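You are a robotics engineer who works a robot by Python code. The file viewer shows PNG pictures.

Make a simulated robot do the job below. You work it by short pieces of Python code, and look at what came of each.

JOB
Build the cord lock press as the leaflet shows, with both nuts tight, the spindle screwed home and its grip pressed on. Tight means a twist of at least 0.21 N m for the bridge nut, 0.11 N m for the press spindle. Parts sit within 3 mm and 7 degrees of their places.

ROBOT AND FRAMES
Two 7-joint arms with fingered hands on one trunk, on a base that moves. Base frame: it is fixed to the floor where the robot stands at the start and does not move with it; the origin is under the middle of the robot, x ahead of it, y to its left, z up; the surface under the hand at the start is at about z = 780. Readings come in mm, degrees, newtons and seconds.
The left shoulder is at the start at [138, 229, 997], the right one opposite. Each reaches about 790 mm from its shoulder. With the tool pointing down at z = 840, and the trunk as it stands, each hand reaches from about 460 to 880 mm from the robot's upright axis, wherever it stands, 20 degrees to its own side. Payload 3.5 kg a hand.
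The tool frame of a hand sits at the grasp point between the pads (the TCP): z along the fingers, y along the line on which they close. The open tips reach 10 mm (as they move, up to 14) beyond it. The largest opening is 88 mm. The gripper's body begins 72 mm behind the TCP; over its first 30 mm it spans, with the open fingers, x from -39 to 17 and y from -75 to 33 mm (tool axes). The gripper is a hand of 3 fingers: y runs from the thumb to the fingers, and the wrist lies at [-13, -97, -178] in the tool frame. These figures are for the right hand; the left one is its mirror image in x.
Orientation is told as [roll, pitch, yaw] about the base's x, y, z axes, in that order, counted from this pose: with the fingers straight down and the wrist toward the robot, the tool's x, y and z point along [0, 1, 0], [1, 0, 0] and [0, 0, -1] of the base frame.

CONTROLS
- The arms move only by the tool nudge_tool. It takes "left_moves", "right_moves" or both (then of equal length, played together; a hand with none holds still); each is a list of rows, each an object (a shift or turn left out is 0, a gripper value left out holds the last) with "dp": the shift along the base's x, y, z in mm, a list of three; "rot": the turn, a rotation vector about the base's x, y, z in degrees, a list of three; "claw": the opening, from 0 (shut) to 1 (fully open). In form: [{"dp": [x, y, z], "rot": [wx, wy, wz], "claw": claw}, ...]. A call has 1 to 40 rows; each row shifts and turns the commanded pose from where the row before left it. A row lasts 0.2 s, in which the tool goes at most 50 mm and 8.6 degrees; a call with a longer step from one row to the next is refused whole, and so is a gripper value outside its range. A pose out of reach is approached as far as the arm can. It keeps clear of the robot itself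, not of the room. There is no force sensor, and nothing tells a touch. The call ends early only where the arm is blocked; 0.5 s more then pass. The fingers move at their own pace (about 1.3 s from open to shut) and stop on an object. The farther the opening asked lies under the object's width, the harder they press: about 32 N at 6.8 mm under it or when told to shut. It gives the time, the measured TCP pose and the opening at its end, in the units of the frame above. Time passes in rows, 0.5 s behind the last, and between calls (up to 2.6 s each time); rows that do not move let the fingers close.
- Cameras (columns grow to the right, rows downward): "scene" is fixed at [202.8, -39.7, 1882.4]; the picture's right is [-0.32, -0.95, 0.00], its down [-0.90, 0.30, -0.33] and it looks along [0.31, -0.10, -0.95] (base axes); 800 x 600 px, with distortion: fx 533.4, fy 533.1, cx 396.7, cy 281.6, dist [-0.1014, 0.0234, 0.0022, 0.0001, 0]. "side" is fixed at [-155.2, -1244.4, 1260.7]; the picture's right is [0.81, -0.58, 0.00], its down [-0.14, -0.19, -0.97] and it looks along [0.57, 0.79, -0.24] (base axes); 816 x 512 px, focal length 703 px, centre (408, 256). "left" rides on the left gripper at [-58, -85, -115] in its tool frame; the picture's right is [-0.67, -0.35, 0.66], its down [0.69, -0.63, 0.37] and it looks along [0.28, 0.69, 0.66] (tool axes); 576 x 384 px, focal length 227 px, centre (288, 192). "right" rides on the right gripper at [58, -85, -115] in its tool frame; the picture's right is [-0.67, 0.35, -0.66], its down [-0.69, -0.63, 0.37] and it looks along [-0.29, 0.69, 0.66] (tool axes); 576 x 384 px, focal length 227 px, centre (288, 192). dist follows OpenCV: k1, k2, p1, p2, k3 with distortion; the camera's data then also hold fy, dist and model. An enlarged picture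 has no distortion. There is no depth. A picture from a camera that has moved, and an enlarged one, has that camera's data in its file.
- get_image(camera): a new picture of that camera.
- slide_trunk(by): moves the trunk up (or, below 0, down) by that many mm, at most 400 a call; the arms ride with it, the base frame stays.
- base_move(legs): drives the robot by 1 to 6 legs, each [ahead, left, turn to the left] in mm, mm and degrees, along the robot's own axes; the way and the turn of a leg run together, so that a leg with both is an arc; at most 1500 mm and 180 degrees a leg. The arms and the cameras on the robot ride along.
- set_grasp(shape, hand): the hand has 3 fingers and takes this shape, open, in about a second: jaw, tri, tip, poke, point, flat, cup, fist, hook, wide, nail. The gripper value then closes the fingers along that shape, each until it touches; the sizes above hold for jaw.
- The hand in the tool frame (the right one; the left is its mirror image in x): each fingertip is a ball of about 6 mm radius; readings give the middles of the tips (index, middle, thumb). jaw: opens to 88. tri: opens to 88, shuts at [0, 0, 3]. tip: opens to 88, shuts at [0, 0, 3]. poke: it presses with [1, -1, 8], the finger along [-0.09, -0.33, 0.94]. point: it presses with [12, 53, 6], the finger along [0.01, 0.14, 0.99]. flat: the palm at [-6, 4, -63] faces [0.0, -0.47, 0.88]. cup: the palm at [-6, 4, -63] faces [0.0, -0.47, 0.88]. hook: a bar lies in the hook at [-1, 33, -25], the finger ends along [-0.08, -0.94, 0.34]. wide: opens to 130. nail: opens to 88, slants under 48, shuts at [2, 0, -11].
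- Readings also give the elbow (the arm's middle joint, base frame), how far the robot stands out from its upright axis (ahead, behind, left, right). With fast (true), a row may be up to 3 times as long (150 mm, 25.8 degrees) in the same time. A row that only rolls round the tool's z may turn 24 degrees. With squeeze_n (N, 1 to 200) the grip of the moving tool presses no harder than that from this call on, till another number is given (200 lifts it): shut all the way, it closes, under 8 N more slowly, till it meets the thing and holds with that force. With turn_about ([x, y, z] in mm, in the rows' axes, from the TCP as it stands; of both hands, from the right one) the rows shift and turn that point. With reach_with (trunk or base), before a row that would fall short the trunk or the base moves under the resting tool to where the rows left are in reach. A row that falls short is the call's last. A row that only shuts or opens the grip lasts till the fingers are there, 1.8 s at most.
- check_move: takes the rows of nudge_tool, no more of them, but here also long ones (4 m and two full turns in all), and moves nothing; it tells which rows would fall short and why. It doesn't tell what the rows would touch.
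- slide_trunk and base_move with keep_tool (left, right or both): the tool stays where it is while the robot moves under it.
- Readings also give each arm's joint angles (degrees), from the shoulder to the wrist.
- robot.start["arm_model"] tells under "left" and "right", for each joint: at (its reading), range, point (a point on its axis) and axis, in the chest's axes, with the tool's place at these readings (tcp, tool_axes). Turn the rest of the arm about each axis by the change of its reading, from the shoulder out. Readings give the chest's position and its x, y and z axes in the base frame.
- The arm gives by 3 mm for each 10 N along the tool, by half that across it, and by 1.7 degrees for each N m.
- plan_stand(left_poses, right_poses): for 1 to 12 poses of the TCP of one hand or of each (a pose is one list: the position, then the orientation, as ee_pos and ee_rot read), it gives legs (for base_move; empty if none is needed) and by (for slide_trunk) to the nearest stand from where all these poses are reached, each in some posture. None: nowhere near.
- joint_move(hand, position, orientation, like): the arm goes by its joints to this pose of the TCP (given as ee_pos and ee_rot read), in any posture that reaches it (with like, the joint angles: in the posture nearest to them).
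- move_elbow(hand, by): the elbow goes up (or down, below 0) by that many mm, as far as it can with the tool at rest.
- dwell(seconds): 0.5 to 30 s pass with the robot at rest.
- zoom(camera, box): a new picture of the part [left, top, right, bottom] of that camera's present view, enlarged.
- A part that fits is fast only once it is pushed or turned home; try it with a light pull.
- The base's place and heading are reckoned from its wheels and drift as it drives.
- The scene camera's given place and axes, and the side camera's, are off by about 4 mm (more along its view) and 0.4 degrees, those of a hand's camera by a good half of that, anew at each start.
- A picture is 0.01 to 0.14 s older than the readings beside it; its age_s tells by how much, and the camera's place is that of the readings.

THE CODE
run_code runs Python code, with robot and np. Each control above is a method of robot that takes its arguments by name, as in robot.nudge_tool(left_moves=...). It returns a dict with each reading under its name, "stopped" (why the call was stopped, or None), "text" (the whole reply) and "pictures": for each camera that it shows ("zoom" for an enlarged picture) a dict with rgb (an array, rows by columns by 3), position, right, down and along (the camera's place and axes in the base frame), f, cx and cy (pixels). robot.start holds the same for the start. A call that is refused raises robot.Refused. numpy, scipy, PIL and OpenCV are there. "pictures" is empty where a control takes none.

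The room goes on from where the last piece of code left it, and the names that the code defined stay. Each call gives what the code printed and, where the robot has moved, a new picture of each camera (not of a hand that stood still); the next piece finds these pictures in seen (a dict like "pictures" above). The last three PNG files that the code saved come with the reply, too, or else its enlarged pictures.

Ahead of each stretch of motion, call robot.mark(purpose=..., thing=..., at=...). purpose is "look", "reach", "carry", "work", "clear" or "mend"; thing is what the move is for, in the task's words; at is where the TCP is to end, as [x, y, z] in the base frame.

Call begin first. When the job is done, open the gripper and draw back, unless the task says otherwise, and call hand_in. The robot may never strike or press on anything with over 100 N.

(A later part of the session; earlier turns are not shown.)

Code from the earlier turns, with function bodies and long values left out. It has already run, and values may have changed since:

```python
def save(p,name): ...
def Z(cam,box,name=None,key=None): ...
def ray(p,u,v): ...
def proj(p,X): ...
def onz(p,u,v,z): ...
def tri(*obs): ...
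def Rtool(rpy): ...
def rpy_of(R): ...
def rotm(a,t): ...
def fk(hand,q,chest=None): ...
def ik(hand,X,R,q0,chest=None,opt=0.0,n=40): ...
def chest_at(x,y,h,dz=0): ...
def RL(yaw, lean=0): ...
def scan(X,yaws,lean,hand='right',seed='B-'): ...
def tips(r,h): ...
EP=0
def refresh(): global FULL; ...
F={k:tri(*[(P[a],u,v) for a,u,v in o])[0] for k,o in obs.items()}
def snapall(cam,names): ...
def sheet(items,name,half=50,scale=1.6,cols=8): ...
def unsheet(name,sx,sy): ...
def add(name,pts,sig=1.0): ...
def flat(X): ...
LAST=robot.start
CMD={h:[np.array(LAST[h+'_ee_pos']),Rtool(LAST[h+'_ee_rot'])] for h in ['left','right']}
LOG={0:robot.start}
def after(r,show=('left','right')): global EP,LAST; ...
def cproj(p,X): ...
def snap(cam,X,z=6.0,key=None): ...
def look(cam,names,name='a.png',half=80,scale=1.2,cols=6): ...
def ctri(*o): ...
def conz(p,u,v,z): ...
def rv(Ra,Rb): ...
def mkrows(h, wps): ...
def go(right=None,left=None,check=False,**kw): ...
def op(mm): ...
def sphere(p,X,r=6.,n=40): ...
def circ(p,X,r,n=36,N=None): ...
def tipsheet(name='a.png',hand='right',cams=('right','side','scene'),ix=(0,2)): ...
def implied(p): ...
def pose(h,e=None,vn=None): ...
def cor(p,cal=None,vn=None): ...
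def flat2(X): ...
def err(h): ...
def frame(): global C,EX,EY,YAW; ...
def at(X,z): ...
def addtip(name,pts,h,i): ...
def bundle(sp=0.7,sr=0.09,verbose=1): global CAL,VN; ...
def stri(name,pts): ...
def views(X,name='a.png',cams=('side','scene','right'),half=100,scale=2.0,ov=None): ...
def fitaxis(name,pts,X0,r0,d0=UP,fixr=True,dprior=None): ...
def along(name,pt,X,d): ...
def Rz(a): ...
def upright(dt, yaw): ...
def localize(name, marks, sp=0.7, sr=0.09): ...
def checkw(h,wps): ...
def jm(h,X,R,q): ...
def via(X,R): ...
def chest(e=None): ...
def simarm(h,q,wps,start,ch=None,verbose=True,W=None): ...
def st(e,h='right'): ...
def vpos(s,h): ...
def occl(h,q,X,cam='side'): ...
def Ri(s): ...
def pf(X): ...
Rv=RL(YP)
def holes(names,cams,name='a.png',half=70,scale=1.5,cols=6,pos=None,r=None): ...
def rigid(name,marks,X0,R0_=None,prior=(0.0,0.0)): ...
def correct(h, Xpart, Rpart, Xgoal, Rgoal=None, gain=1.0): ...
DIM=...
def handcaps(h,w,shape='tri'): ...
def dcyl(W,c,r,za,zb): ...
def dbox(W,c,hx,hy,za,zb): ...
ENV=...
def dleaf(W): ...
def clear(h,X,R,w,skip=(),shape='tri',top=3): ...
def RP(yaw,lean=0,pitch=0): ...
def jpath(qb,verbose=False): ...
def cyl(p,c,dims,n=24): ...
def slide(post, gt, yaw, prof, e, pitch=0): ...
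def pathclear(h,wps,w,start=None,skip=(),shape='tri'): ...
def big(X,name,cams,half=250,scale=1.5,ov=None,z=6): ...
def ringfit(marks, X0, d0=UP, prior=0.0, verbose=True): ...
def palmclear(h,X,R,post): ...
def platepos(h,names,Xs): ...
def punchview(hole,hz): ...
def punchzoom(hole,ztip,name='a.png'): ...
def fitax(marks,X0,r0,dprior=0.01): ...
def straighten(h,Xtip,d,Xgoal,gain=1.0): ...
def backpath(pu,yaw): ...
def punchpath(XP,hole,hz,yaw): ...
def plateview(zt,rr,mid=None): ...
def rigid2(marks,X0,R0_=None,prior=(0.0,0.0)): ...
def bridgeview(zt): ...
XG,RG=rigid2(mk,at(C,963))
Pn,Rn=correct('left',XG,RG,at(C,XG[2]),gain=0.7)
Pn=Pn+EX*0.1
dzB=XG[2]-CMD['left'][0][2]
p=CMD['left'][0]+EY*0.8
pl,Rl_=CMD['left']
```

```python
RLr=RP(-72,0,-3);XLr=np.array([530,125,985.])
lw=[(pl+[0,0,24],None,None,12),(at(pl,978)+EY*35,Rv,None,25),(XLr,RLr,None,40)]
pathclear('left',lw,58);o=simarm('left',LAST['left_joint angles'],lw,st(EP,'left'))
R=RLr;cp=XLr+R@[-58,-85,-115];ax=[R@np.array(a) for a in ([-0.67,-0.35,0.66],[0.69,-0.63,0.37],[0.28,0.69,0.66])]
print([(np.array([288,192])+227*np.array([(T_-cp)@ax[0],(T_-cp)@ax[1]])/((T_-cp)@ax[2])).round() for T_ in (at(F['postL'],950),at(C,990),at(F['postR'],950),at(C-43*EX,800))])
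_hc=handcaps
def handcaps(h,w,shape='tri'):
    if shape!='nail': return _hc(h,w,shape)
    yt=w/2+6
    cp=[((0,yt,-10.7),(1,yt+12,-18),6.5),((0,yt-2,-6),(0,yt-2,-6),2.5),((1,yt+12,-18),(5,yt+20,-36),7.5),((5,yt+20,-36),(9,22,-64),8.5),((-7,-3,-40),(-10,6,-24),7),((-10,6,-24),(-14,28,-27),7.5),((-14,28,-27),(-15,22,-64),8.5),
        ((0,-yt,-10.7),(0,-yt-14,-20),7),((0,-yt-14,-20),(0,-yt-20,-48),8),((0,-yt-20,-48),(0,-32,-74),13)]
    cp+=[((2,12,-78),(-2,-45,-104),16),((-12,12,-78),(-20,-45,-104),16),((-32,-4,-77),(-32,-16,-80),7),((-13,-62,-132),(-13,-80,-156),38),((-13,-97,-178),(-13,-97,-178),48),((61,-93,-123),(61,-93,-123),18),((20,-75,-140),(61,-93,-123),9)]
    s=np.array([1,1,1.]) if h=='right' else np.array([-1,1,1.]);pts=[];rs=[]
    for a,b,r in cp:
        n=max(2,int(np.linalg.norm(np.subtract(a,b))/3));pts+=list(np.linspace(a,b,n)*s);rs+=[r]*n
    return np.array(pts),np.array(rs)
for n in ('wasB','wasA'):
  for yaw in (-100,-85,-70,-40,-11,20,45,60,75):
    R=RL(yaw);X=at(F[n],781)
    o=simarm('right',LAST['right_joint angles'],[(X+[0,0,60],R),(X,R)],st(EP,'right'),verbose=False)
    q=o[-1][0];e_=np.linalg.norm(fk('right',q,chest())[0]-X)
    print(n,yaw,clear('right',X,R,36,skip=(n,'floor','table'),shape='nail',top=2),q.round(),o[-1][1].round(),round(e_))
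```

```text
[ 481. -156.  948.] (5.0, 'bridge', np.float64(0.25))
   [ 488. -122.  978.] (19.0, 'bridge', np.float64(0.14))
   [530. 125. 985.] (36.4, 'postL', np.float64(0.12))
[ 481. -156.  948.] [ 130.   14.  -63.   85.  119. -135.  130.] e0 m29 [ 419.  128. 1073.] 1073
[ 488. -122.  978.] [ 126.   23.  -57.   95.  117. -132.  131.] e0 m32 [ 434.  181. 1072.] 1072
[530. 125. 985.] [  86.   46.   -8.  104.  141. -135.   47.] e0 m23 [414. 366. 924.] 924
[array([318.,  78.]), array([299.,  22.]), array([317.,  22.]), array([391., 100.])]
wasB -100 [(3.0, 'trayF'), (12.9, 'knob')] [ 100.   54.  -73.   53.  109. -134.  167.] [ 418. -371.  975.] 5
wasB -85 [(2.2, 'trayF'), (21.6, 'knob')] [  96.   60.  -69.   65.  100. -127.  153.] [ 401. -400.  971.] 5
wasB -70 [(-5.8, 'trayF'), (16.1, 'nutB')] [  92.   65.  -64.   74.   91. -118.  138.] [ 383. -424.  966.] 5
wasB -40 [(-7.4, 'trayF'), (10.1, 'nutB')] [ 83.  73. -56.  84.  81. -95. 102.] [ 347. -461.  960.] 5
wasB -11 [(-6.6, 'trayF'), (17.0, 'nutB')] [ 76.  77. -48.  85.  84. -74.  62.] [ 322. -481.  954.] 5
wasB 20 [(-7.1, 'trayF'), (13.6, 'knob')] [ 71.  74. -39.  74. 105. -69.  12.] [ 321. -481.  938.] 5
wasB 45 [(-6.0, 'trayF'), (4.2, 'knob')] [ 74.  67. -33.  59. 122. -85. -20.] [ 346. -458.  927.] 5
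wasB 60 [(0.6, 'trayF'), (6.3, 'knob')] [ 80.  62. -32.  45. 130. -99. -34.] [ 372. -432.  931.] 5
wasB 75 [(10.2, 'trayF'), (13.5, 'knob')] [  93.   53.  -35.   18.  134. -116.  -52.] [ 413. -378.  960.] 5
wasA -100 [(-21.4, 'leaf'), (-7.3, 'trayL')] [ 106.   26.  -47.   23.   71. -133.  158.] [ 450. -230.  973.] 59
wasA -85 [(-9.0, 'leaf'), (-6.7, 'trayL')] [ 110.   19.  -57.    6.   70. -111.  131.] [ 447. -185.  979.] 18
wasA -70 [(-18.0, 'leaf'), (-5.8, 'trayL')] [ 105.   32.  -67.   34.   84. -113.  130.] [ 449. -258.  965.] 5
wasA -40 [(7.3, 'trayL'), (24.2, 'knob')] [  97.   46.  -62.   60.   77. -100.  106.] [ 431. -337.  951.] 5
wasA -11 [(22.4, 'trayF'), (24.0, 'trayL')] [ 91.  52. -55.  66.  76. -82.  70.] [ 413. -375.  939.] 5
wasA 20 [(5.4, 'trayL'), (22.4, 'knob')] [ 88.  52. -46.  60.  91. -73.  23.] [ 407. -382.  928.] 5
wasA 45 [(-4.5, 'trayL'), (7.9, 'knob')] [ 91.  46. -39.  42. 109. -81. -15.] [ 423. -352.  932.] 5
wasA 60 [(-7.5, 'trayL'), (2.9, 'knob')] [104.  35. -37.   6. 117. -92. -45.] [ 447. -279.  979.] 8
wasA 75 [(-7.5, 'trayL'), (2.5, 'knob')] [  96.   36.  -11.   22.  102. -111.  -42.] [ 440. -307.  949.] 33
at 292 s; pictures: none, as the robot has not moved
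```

```python
robot.mark(purpose='clear',thing='green bridge',at=[float(a) for a in XLr])
r=go(left=[(None,None,op(58),4)])
robot.mark(purpose='reach',thing='first washer',at=[float(a) for a in at(F['wasB'],781)])
r=robot.set_grasp(shape='nail',hand='right');after(r,['right'])
RW=RL(68);XW=at(F['wasB'],781)-RW@[0.5,0,0]
wp=[(XW+[0,0,50],RW,op(36),30,12),(XW+[0,0,24],None,None,13),(None,None,None,4)]
rows,_=mkrows('right',[(w[0],w[1],w[2],w[3]) for w in wp]+[(XW,None,None,8)]);t=robot.check_move(right_moves=rows)['text'];print(t[:200])
if 'every row is in reach' in t:
    r=go(left=lw,right=[(w[0],w[1],w[2],w[3]) for w in wp])
    views(F['wasB']+[0,0,8],'a.png',('side','scene','right'),half=200,scale=1.3,ov=lambda p:cyl(p,F['wasB'],DIM['was'])+[sphere(p,t) for t in tips(LAST,'right')])
```

```text
EP 111 t 292.7 stopped None
left [ 481.2 -154.8  926.5] [  8.4   1.9 -10.7] err [-0.08  1.62  2.2 ] [-0.22 -0.11 -0.05] w 58.4 
   tips [[-6.9, 35.6, 2.7], [7.5, 36.6, 4.0], [-0.1, -36.5, 1.7]] q [127.1, 13.5, -64.0, 87.1, 115.6, -133.6, 131.0]
EP 112 t 293.6 stopped None
right [ 686.1 -387.6  879.4] [  0.1   0.1 -11. ] err [-1.14  0.01 -0.6 ] [ 0.12  0.08 -0.  ] w 76.3 
   tips [[0.1, 49.0, 2.0], [-8.4, -2.4, -36.0], [0.4, -49.4, 0.6]] q [86.1, 79.8, -46.1, 85.2, 94.7, -87.9, 63.8]
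every row is in reach
right fingertips at the last pose, as now bent (base frame): [[711.0, -349.0, 780.0], [699.0, -400.0, 822.0], [674.0, -441.0, 781.0]]
EP 113 t 297.8 stopped None
right [ 692.6 -394.2  805.5] [ 0.4  0.1 68. ] err [-1.97  0.07  0.5 ] [ 0.06  0.41 -0.  ] w 36.2 
   tips [[0.4, 23.7, -11.0], [-6.7, -3.1, -40.3], [-0.2, -23.3, -11.9]] q [88.0, 58.7, -31.9, 33.6, 133.6, -111.8, -38.7]
left [531.3 125.2 986. ] [ -0.2  -3.4 -71.8] err [1.3 0.2 1. ] [-0.44  0.07  0.19] w 56.6 
   tips [[-6.3, 34.9, 3.2], [8.0, 35.8, 4.0], [-0.7, -36.0, 1.5]] q [86.7, 46.7, -8.3, 104.4, 140.1, -133.1, 45.7]
at 298 s; pictures: scene, right, left, side, a.png
```

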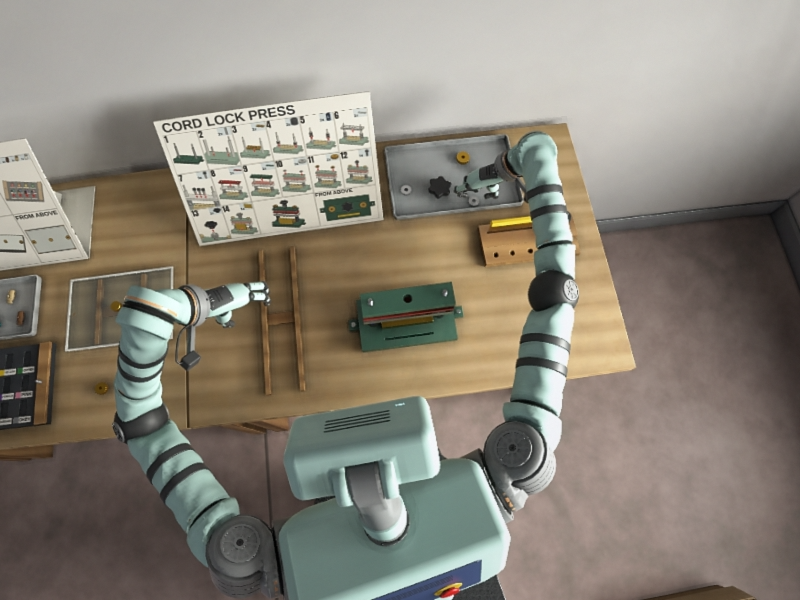

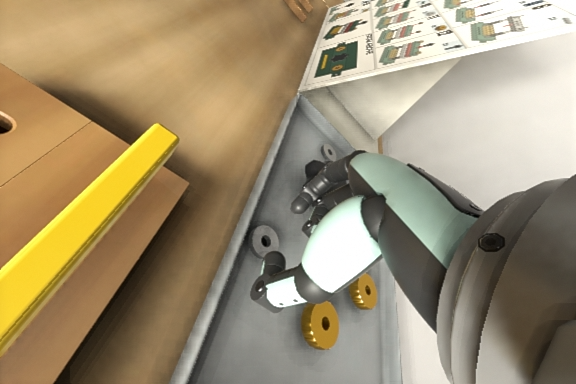

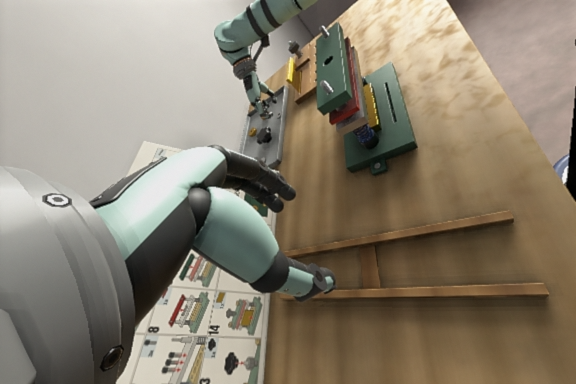

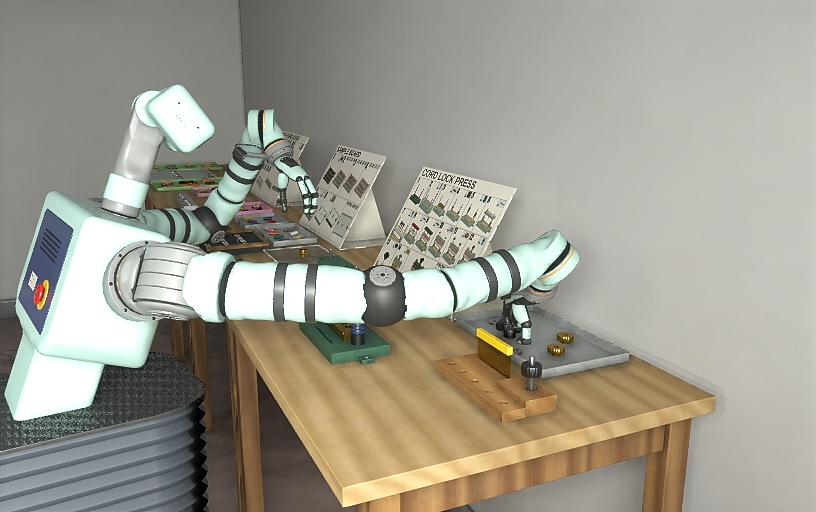

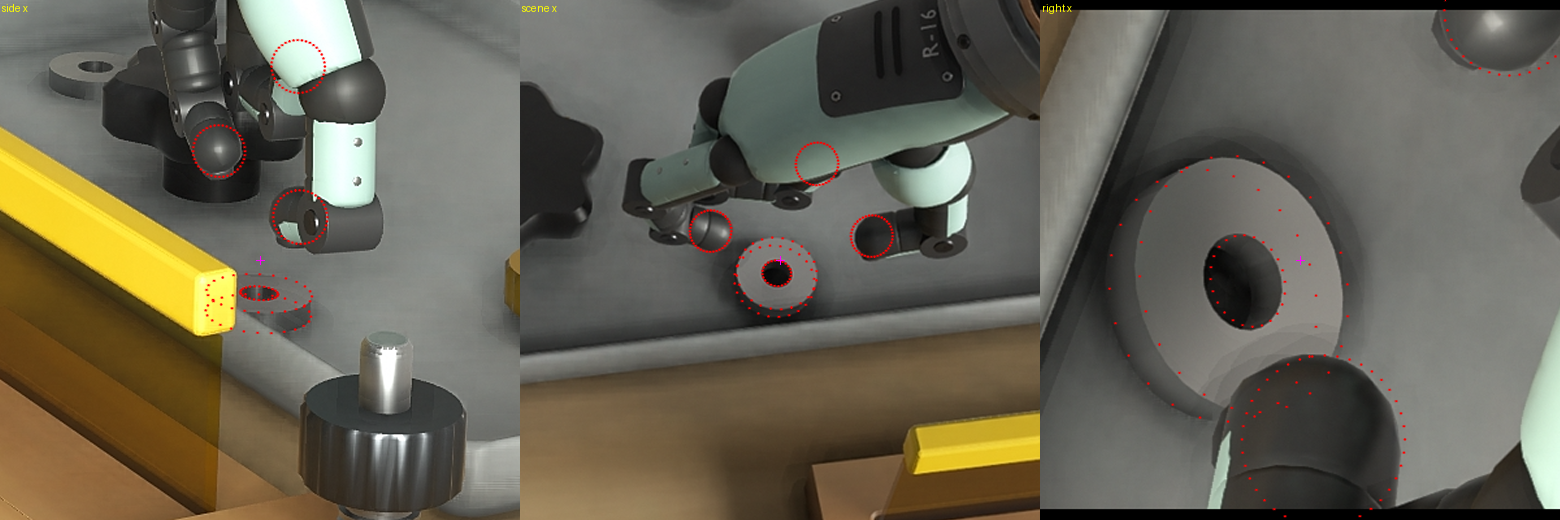

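```python
G=XW+[1.5,0,-0.8]
r=go(right=[(G+[0,0,7],None,None,9),(G,None,None,3.5),(None,None,None,4)])
print(tips(LAST,'right')-F['wasB'])
r=go(right=[(None,None,0.0,4)],squeeze_n=5)
r=go(right=[(G+[0,0,24],None,None,8),(None,None,None,4)])
print(tips(LAST,'right')-F['wasB'])
views(F['wasB']+[0,0,24],'a.png',('side','scene','right'),half=170,scale=1.5,ov=lambda p:cyl(p,F['wasB']+[0,0,24],DIM['was']))
```

```text
EP 114 t 298.9 stopped None
right [ 694.5 -393.   781. ] [ 0.4  0.1 68. ] err [-1.57  1.27  0.8 ] [ 0.06  0.41 -0.  ] w 36.2 
   tips [[0.4, 23.7, -11.0], [-6.7, -3.1, -40.3], [-0.2, -23.3, -11.9]] q [86.4, 57.0, -31.4, 31.6, 131.7, -109.2, -42.4]
[[  8.98   23.195   2.088]
 [  5.732  -4.342  31.385]
 [ -8.064 -20.608   3.066]]
EP 115 t 300.4 stopped None
right [ 695.8 -394.   781.8] [ 0.4  0.1 68. ] err [-0.27  0.27  1.6 ] [ 0.06  0.41 -0.  ] w 17.9 
   tips [[1.6, 14.8, -9.8], [-7.4, -3.1, -43.2], [2.4, -16.4, -10.8]] q [86.5, 57.0, -31.5, 31.6, 131.7, -109.3, -42.3]
EP 116 t 301.4 stopped None
right [ 695.1 -394.6  804.4] [ 0.4  0.1 68. ] err [-0.97 -0.33  0.2 ] [ 0.06  0.41 -0.  ] w 16.9 
   tips [[2.2, 14.3, -9.5], [-7.1, -3.3, -46.3], [2.8, -17.9, -11.6]] q [88.7, 57.8, -31.3, 31.8, 132.6, -112.2, -39.4]
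[[  4.379  13.556  24.017]
 [  6.67   -6.283  60.782]
 [ -8.225 -16.077  26.177]]
at 301 s; pictures: scene, right, side, a.png
```

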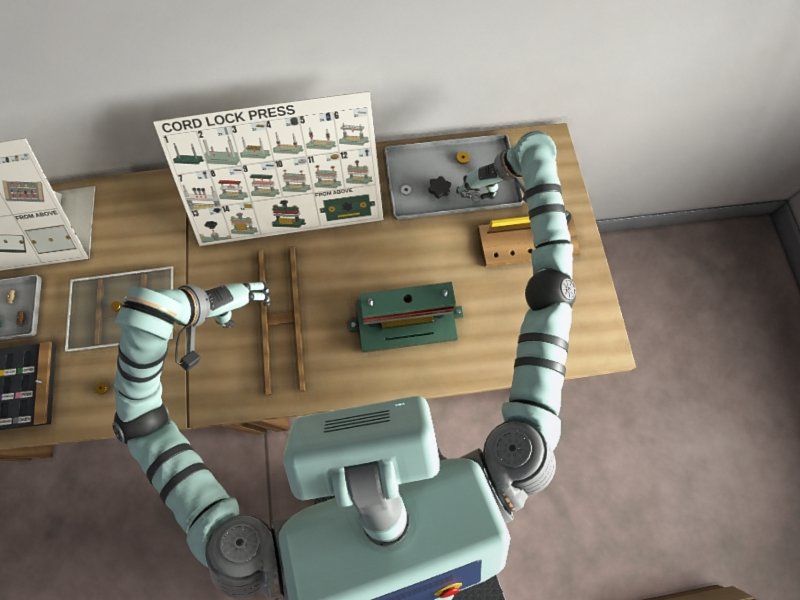

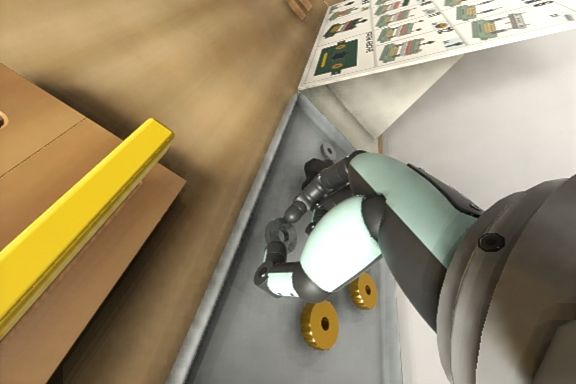

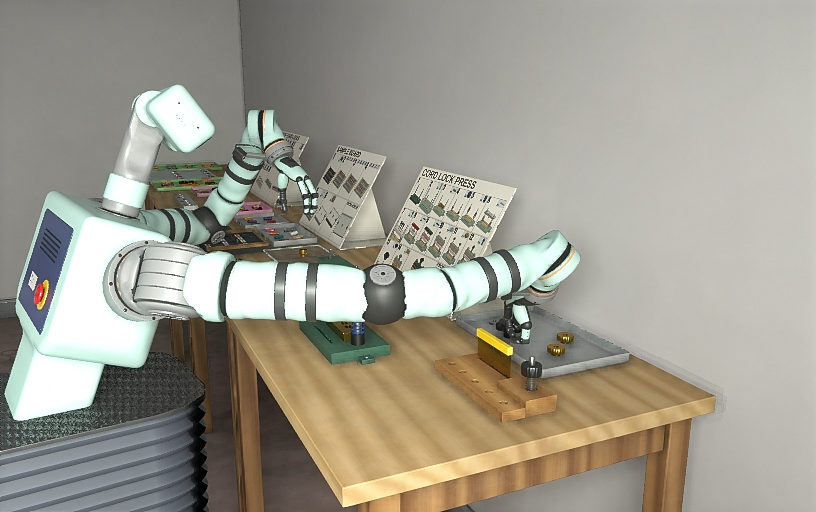

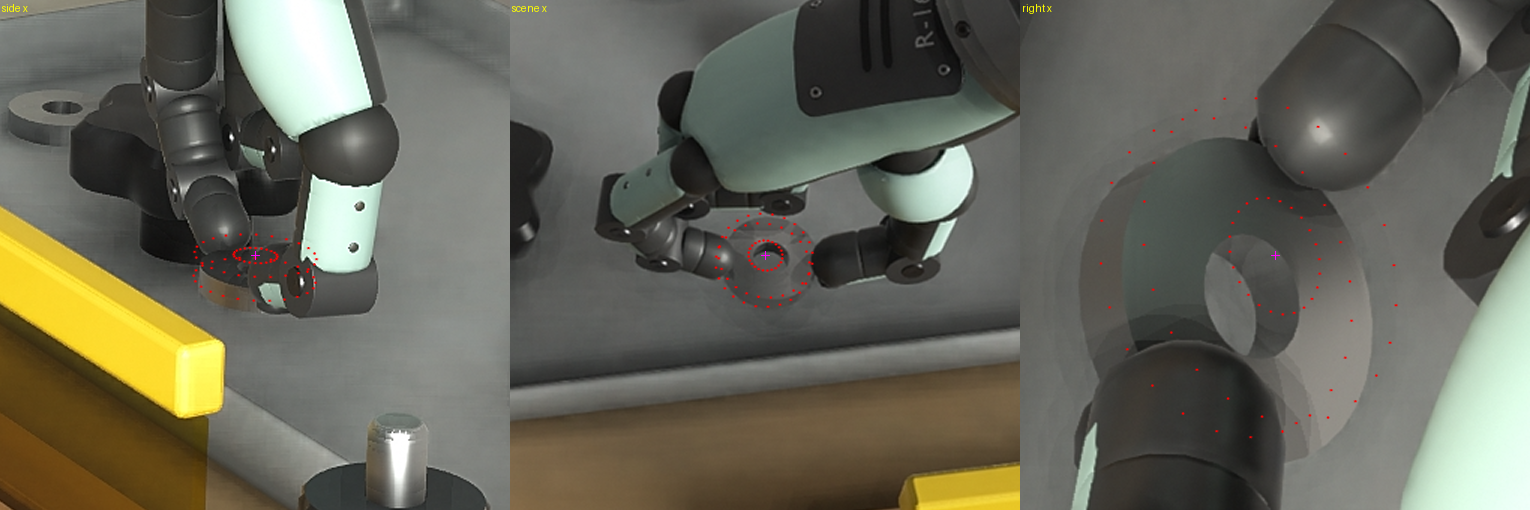

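```python
Xt,d=ringfit([('a.png',769,257,0,0),('a.png',1252,296,0,0),('a.png',1235,138,0,12),('a.png',1124,280,0,12),('a.png',1372,330,0,12),('a.png',1340,436,0,12),('a.png',1335,205,0,12),('a.png',1080,280,-5,12),('a.png',199,266,0,12),('a.png',225,283,0,12),('a.png',225,306,-5,12)],F['wasB']+[0,0,22],prior=0.3)
Xp,Rp=pose('right');gt=Rp.T@(Xt-Xp);dt=Rp.T@d;print(gt,dt)
for yaw in (20,40,60):
    R=RL(yaw);H=at(F['postR'],944.4+8)-R@gt;p0=CMD['right'][0]
    wp=[(p0+[0,0,40],None,None,14),(np.array([610,-340,930.]),RL((68+yaw)/2),None,35),(H+[25,-20,16],R,None,35),(H+[3,-3,7],None,None,15),(H,None,None,4)]
    o=simarm('right',LAST['right_joint angles'],wp,st(EP,'right'),verbose=False);print(yaw,o[-1][0].round(),occl('right',o[-1][0],at(F['postR'],945)))
pathclear('right',wp,17,shape='nail',skip=('wasB',))
```

```text
X [ 694.42 -396.03  811.37] d [0.018 0.046 0.999] tilt 2.8 res [ 0.32 -0.12  0.14 -0.44 -0.22  0.08 -0.06  0.32  0.21  0.01  0.53  0.03 -0.23]
[ 0.149 -1.59  -6.971] [ 0.007  0.047 -0.999]
20 [ 87.  98. -30. 135. 122. -91.  73.] 43.0
40 [ 77. 100. -24. 129. 130. -82.  43.] 49.0
60 [ 73.  95. -20. 123. 141. -85.  19.] 31.0
   [ 696. -394.  844.] (23.1, 'trayF', np.float64(0.17))
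   [ 610. -340.  930.] (53.0, 'guard', np.float64(0.41))
   [ 492. -243.  961.] (34.0, 'postR', np.float64(1.0))
   [ 470. -226.  952.] (14.4, 'postR', np.float64(1.0))
   [ 467. -223.  945.] (7.6, 'postR', np.float64(1.0))
at 301 s; pictures: none, as the robot has not moved
```

```python
R=RL(40);H=at(F['postR'],944.4+8)-R@gt;p0=CMD['right'][0]
wp=[(p0+[0,0,40],None,None,20),(np.array([610,-340,930.]),RL(55),None,38),(H+[25,-20,16],R,None,38),(H+[3,-3,7],None,None,16),(H,None,None,4.5),(None,None,None,4)]
ENV.pop('wasB',None)
robot.mark(purpose='carry',thing='first washer',at=[float(a) for a in at(F['postR'],926)])
r=go(right=wp)
def washview(post,zt,name='a.png'):
    it=[]
    for c,half in (('right',190),('scene',70),('side',70),('left',70)):
        p=snap(c,at(F[post],zt-3))
        if p is None: continue
        it.append((p,cproj(p,at(F[post],zt-3)),c+' x',cyl(p,at(F[post],zt),DIM['was'])+[circ(p,F[post],3)]))
    sheet(it[:1],name,half=190,scale=2.2,cols=1);sheet(it[1:],'b.png',half=80,scale=3.2,cols=3)
washview('postR',952.4)
```

```text
EP 117 t 305.6 stopped None
right [ 467.1 -222.5  946.5] [ 0.1  0.1 40.2] err [-0.72  0.9   1.07] [0.01 0.14 0.2 ] w 16.2 
   tips [[2.7, 13.3, -10.1], [-7.0, -3.3, -44.2], [2.4, -17.3, -11.1]] q [80.4, 101.1, -27.2, 129.4, 130.1, -80.3, 41.5]
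at 306 s; pictures: scene, right, side, a.png, b.png
```

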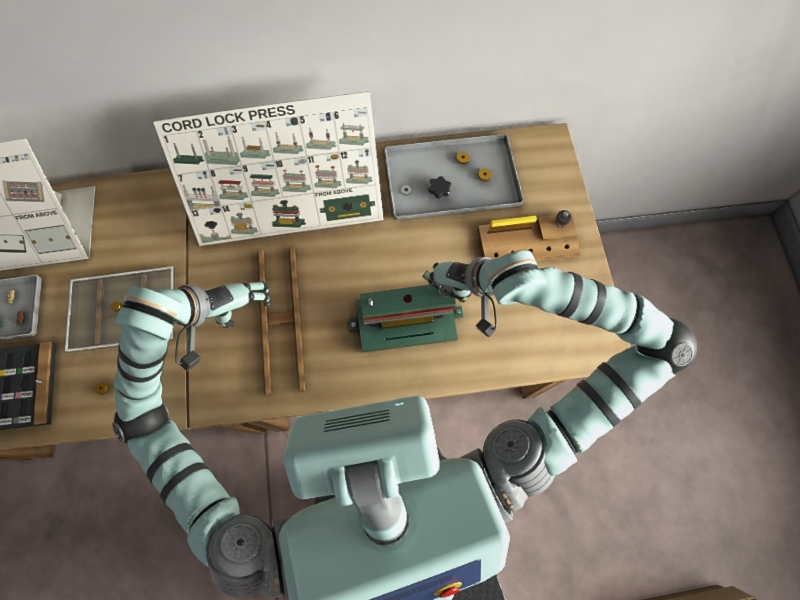

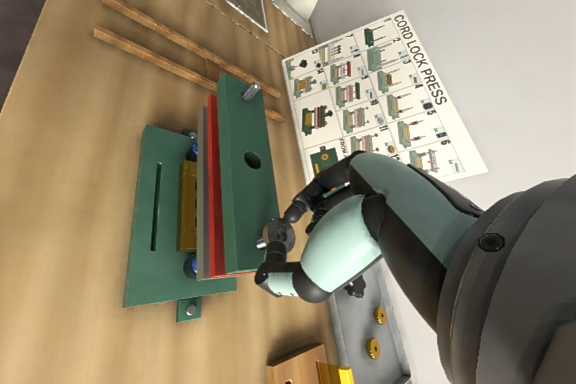

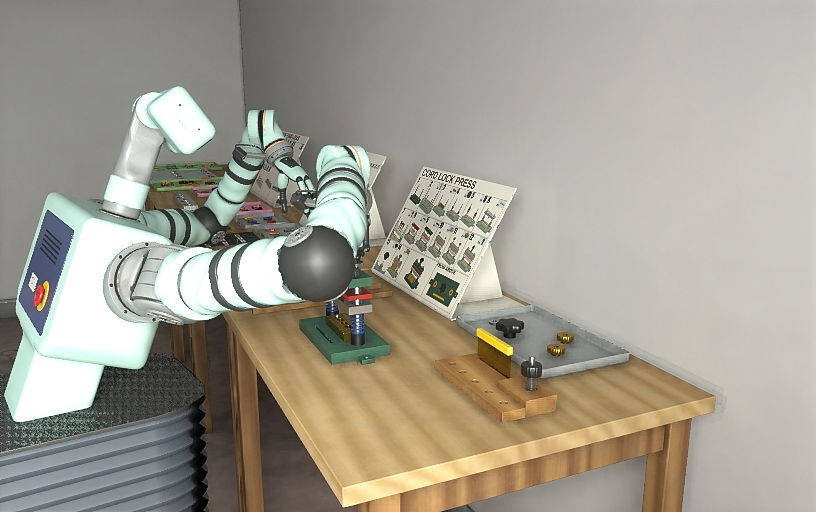

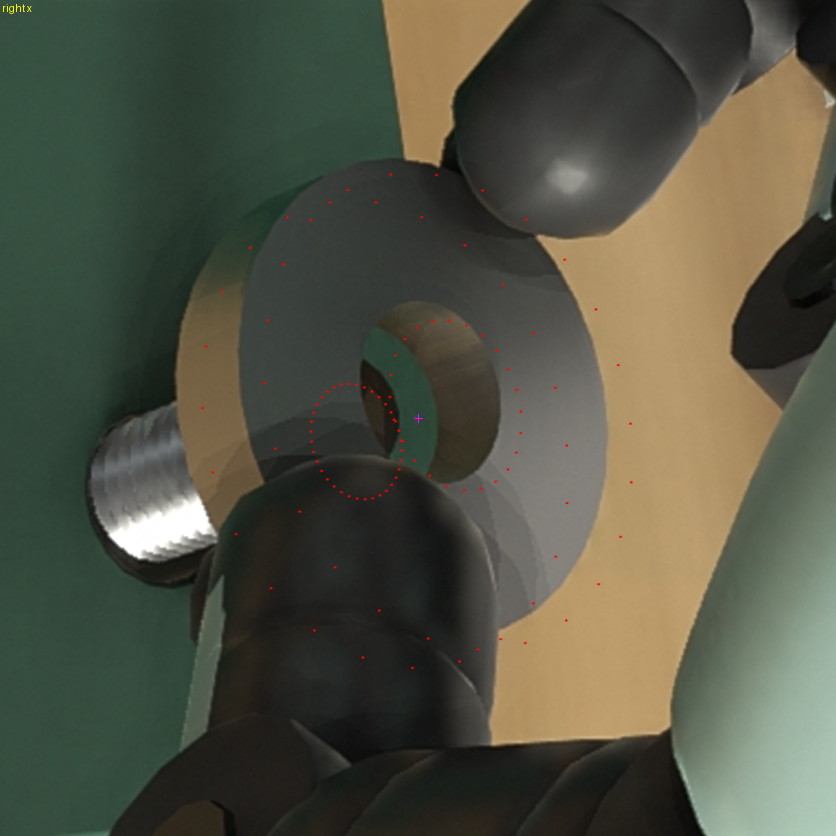

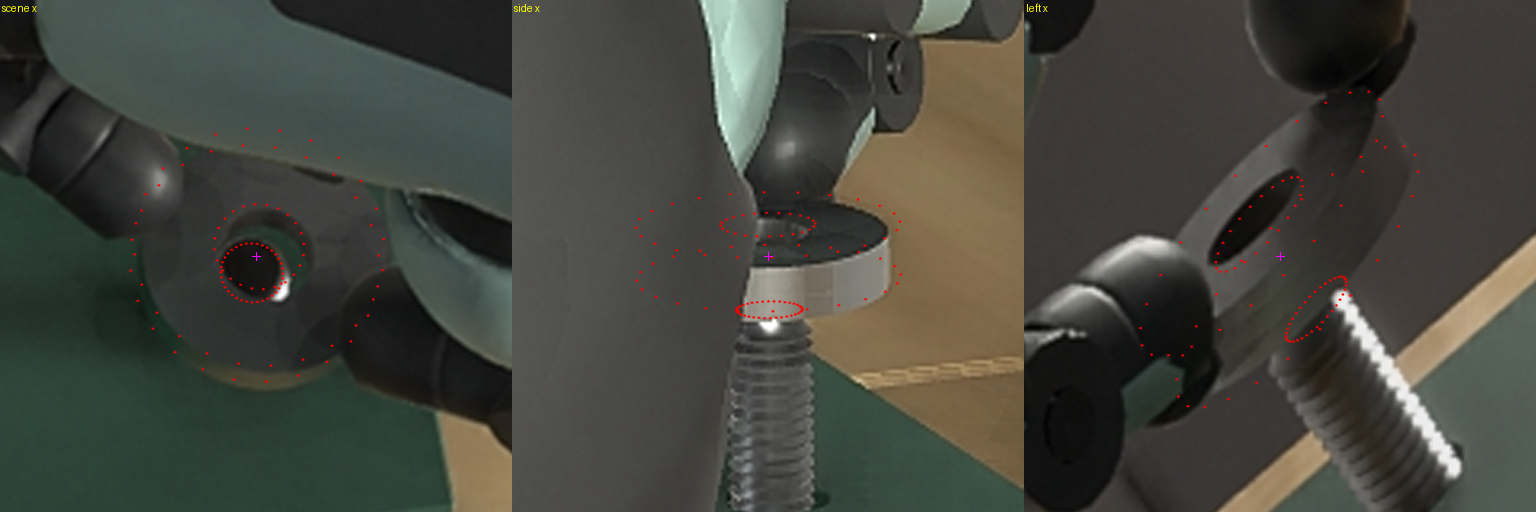

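```python
localize('b.png',[(1308,325,F['postR']-[0,0,1])])
localize('a.png',[(352,416,'postR')])
Xt,d=ringfit([('a.png',430,392,0,0),('b.png',265,254,0,0),('b.png',762,232,0,0),('b.png',1255,217,0,0),('a.png',239,360,0,12),('a.png',390,159,0,12),('a.png',607,430,0,12),('a.png',550,596,0,12),('b.png',888,232,0,12),('b.png',888,284,-5,12),('b.png',790,266,0,12),('b.png',265,374,0,12)],at(F['postR'],952),prior=0.1)
print(Xt-F['postR'],Xt-5*d-F['postR'],conz(*unsheet('b.png',252,270)[:3],944.4)-F['postR'])
```

```text
loc ('left', 117) [-0.63  0.06 -0.24  0.03  0.   -0.06] [ 0.4 -0.1]
loc ('right', 117) [-0.04 -1.22 -0.14 -0.    0.    0.  ] [0.1 0.3]
X [ 465.34 -224.67  952.11] d [ 0.011 -0.042  0.999] tilt 2.5 res [ 0.17 -0.01  0.13  0.27 -0.29 -0.19  0.24  0.19  0.17 -0.08  0.04 -0.07 -0.26 -0.17 -0.03 -0.09]
[-1.161 -0.37   7.722] [-1.217 -0.161  2.726] [ 0.26  -0.122  0.013]
at 306 s; pictures: none, as the robot has not moved
```

```python
p=CMD['right'][0]+[1.3,0.1,0]
r=go(right=[(p+[0,0,-0.8],None,None,2),(None,None,None,4),(p+[0,0,-8],None,None,1.5),(None,None,None,4)])
washview('postR',944.2)
```

```text
EP 118 t 307.3 stopped None
right [ 467.7 -223.6  938.8] [ 0.   0.1 40.2] err [-1.42 -0.3   1.37] [-0.06  0.08  0.2 ] w 16.3 
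   tips [[2.7, 13.3, -10.1], [-7.0, -3.3, -44.2], [2.4, -17.3, -11.1]] q [79.1, 101.2, -27.4, 130.1, 128.5, -78.8, 41.1]
at 307 s; pictures: scene, right, side, a.png, b.png
```

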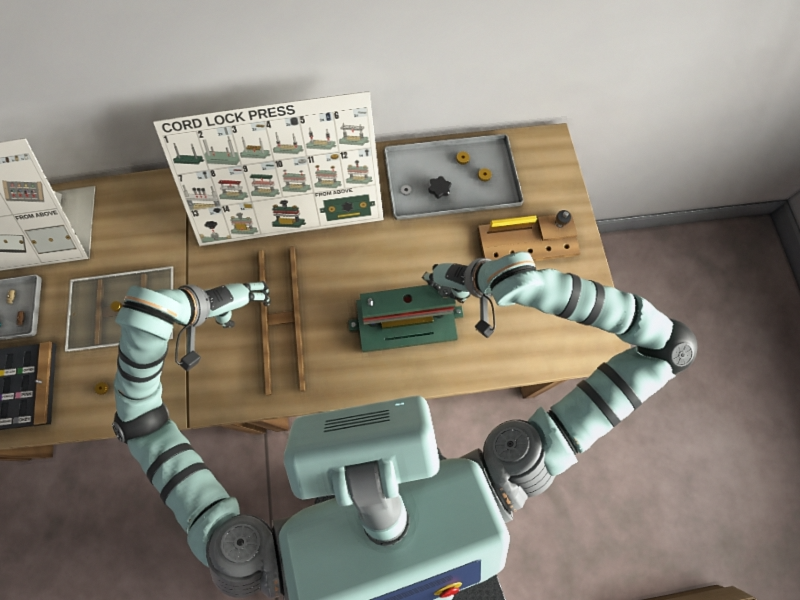

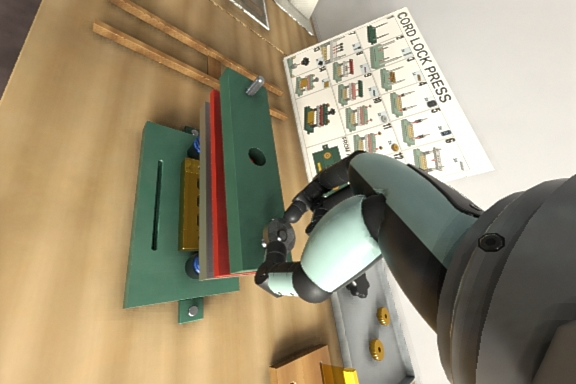

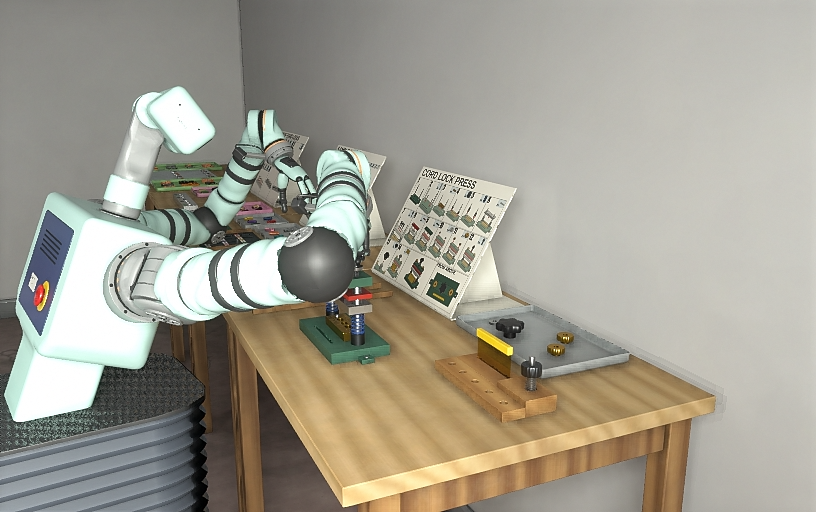

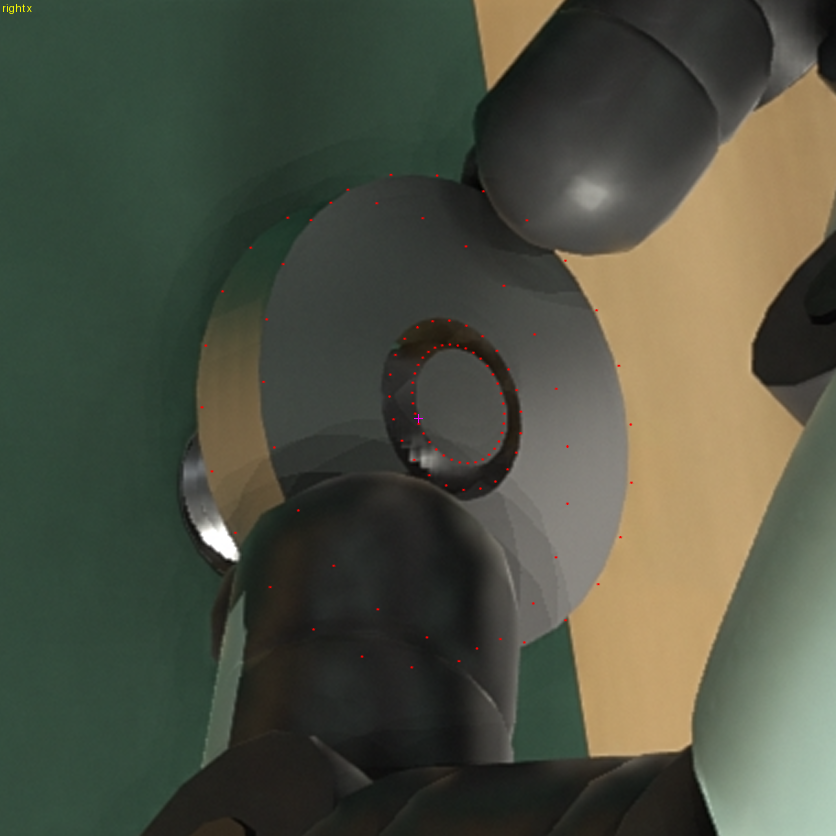

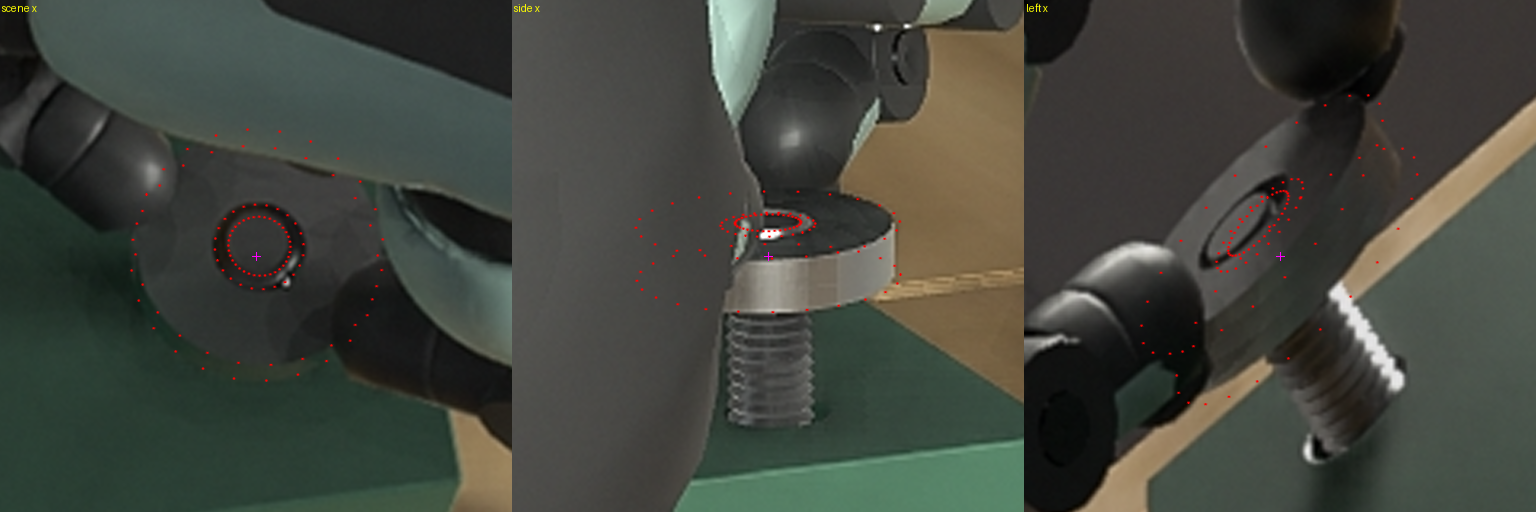

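```python
p=CMD['right'][0]
r=go(right=[(p+[0,0,-11],None,None,3.7),(None,None,op(38),4)])
ENV['wR']=lambda W:dcyl(W,F['postR'],12,926.6,931.6)
RW=RL(-5);XW=at(F['wasA'],780.4)-RW@[1.5,0,0];p=CMD['right'][0]
wp=[(p+[0,0,28],None,None,14),(p+[50,-12,45],RL(34),None,30),(XW+[-45,-3,90],RW,op(36),45),(XW+[0,0,45],None,None,32),(XW+[0,0,22],None,None,12),(None,None,None,4)]
pathclear('right',wp+[(XW,None)],38,shape='nail',skip=('wasA','floor','table'))
o=simarm('right',LAST['right_joint angles'],wp[:-1]+[(XW,None)],st(EP,'right'))
washview('postR',931.6)
```

```text
EP 119 t 309.0 stopped None
right [ 469.6 -223.   927. ] [ 0.   0.1 40.2] err [0.48 0.3  0.57] [-0.06  0.08  0.2 ] w 38.5 
   tips [[0.7, 24.6, -11.0], [-6.3, -4.1, -40.6], [-0.1, -26.3, -11.3]] q [77.3, 101.4, -27.7, 131.0, 126.3, -76.5, 40.5]
   [ 469. -223.  954.] (8.7, 'postR', np.float64(0.25))
   [ 519. -235.  971.] (20.3, 'postR', np.float64(0.11))
   [ 726. -260.  870.] (47.0, 'postR', np.float64(0.03))
   [ 771. -257.  825.] (42.7, 'trayL', np.float64(1.0))
   [ 771. -257.  802.] (28.8, 'trayL', np.float64(1.0))
   [ 771. -257.  802.] (28.8, 'trayL', np.float64(1.0))
   [ 771. -257.  780.] (21.4, 'trayL', np.float64(1.0))
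[ 469. -223.  954.] [ 82. 100. -27. 128. 132. -83.  43.] e0 m16 [ 236. -513. 1048.] 1048
[ 519. -235.  971.] [ 89.  92. -32. 118. 128. -93.  49.] e0 m26 [ 275. -500. 1035.] 1035
[ 726. -260.  870.] [ 94.  62. -49.  81.  89. -94.  71.] e0 m63 [ 391. -412.  976.] 976
[ 771. -257.  825.] [ 94.  54. -50.  66.  82. -85.  61.] e0 m64 [ 413. -378.  954.] 954
[ 771. -257.  802.] [ 91.  53. -51.  66.  80. -82.  61.] e0 m64 [ 411. -379.  943.] 943
[ 771. -257.  780.] [ 89.  53. -51.  66.  78. -80.  61.] e0 m64 [ 409. -379.  933.] 933
at 309 s; pictures: scene, right, side, a.png, b.png
```

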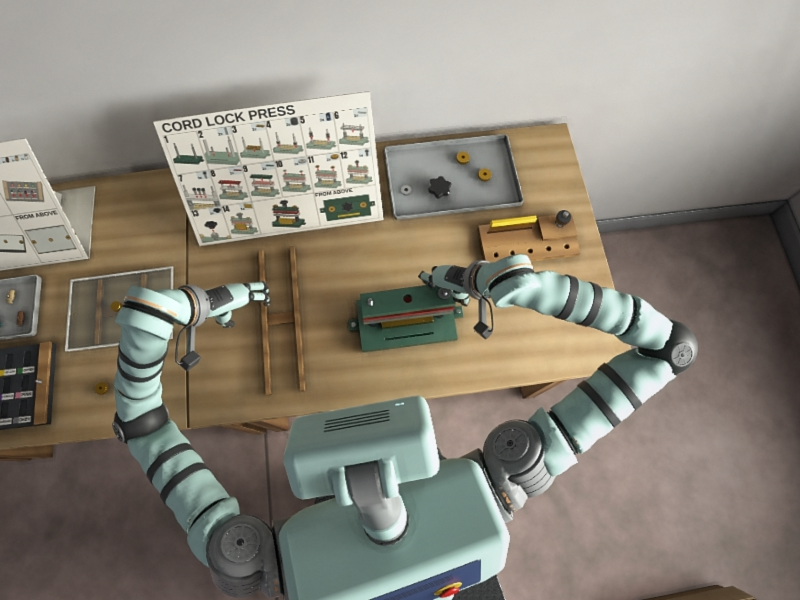

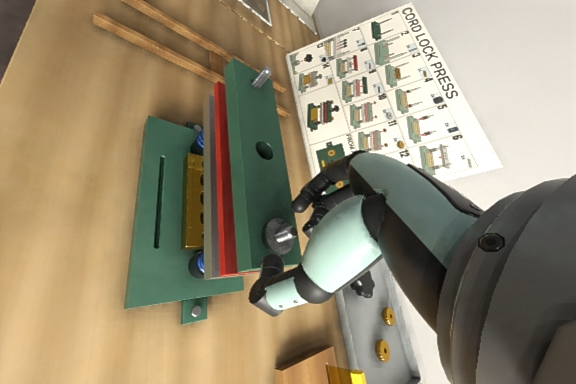

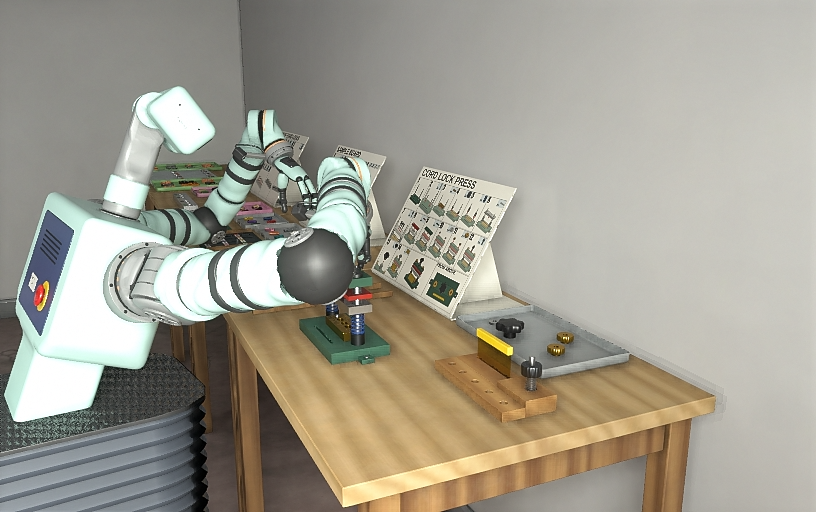

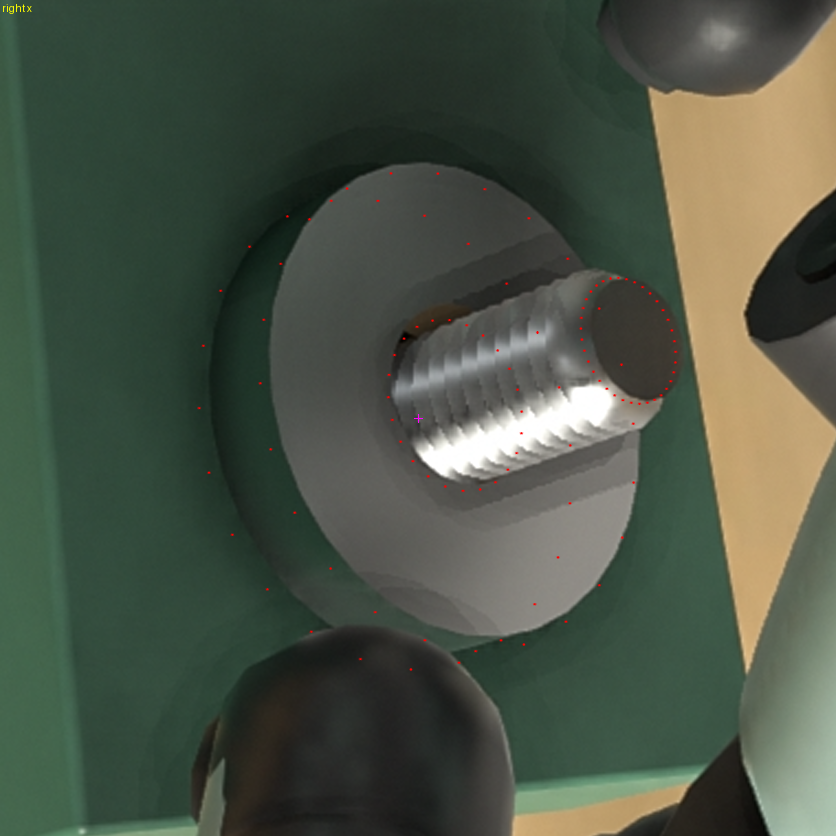

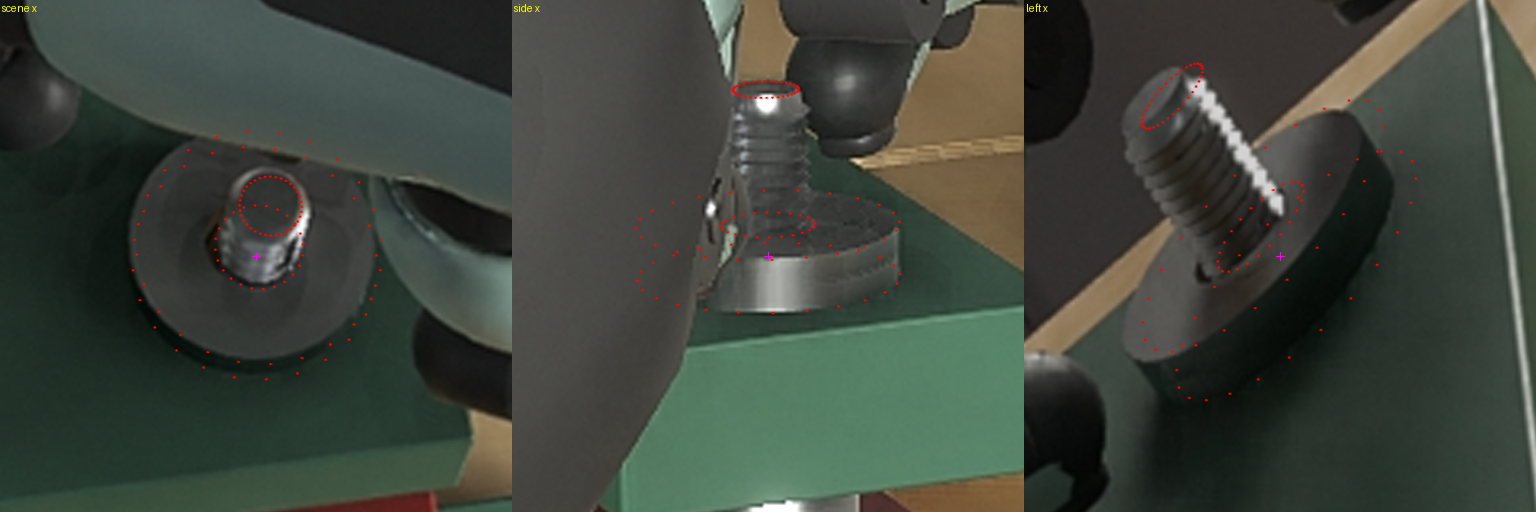

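```python
robot.mark(purpose='reach',thing='second washer',at=[float(a) for a in XW])
r=go(right=wp)
views(F['wasA']+[0,0,8],'a.png',('side','scene','right'),half=200,scale=1.3,ov=lambda p:cyl(p,F['wasA'],DIM['was'])+[sphere(p,t) for t in tips(LAST,'right')])
```

```text
EP 120 t 312.4 stopped None
right [ 769.5 -257.5  800.5] [ 0.3  0.  -4.9] err [-1.07 -0.27 -1.9 ] [ 0.3  -0.03  0.1 ] w 35.7 
   tips [[1.0, 24.2, -11.1], [-6.6, -2.8, -38.7], [1.7, -23.3, -11.8]] q [91.2, 53.6, -50.4, 66.9, 79.6, -82.2, 61.3]
at 312 s; pictures: scene, right, side, a.png
```

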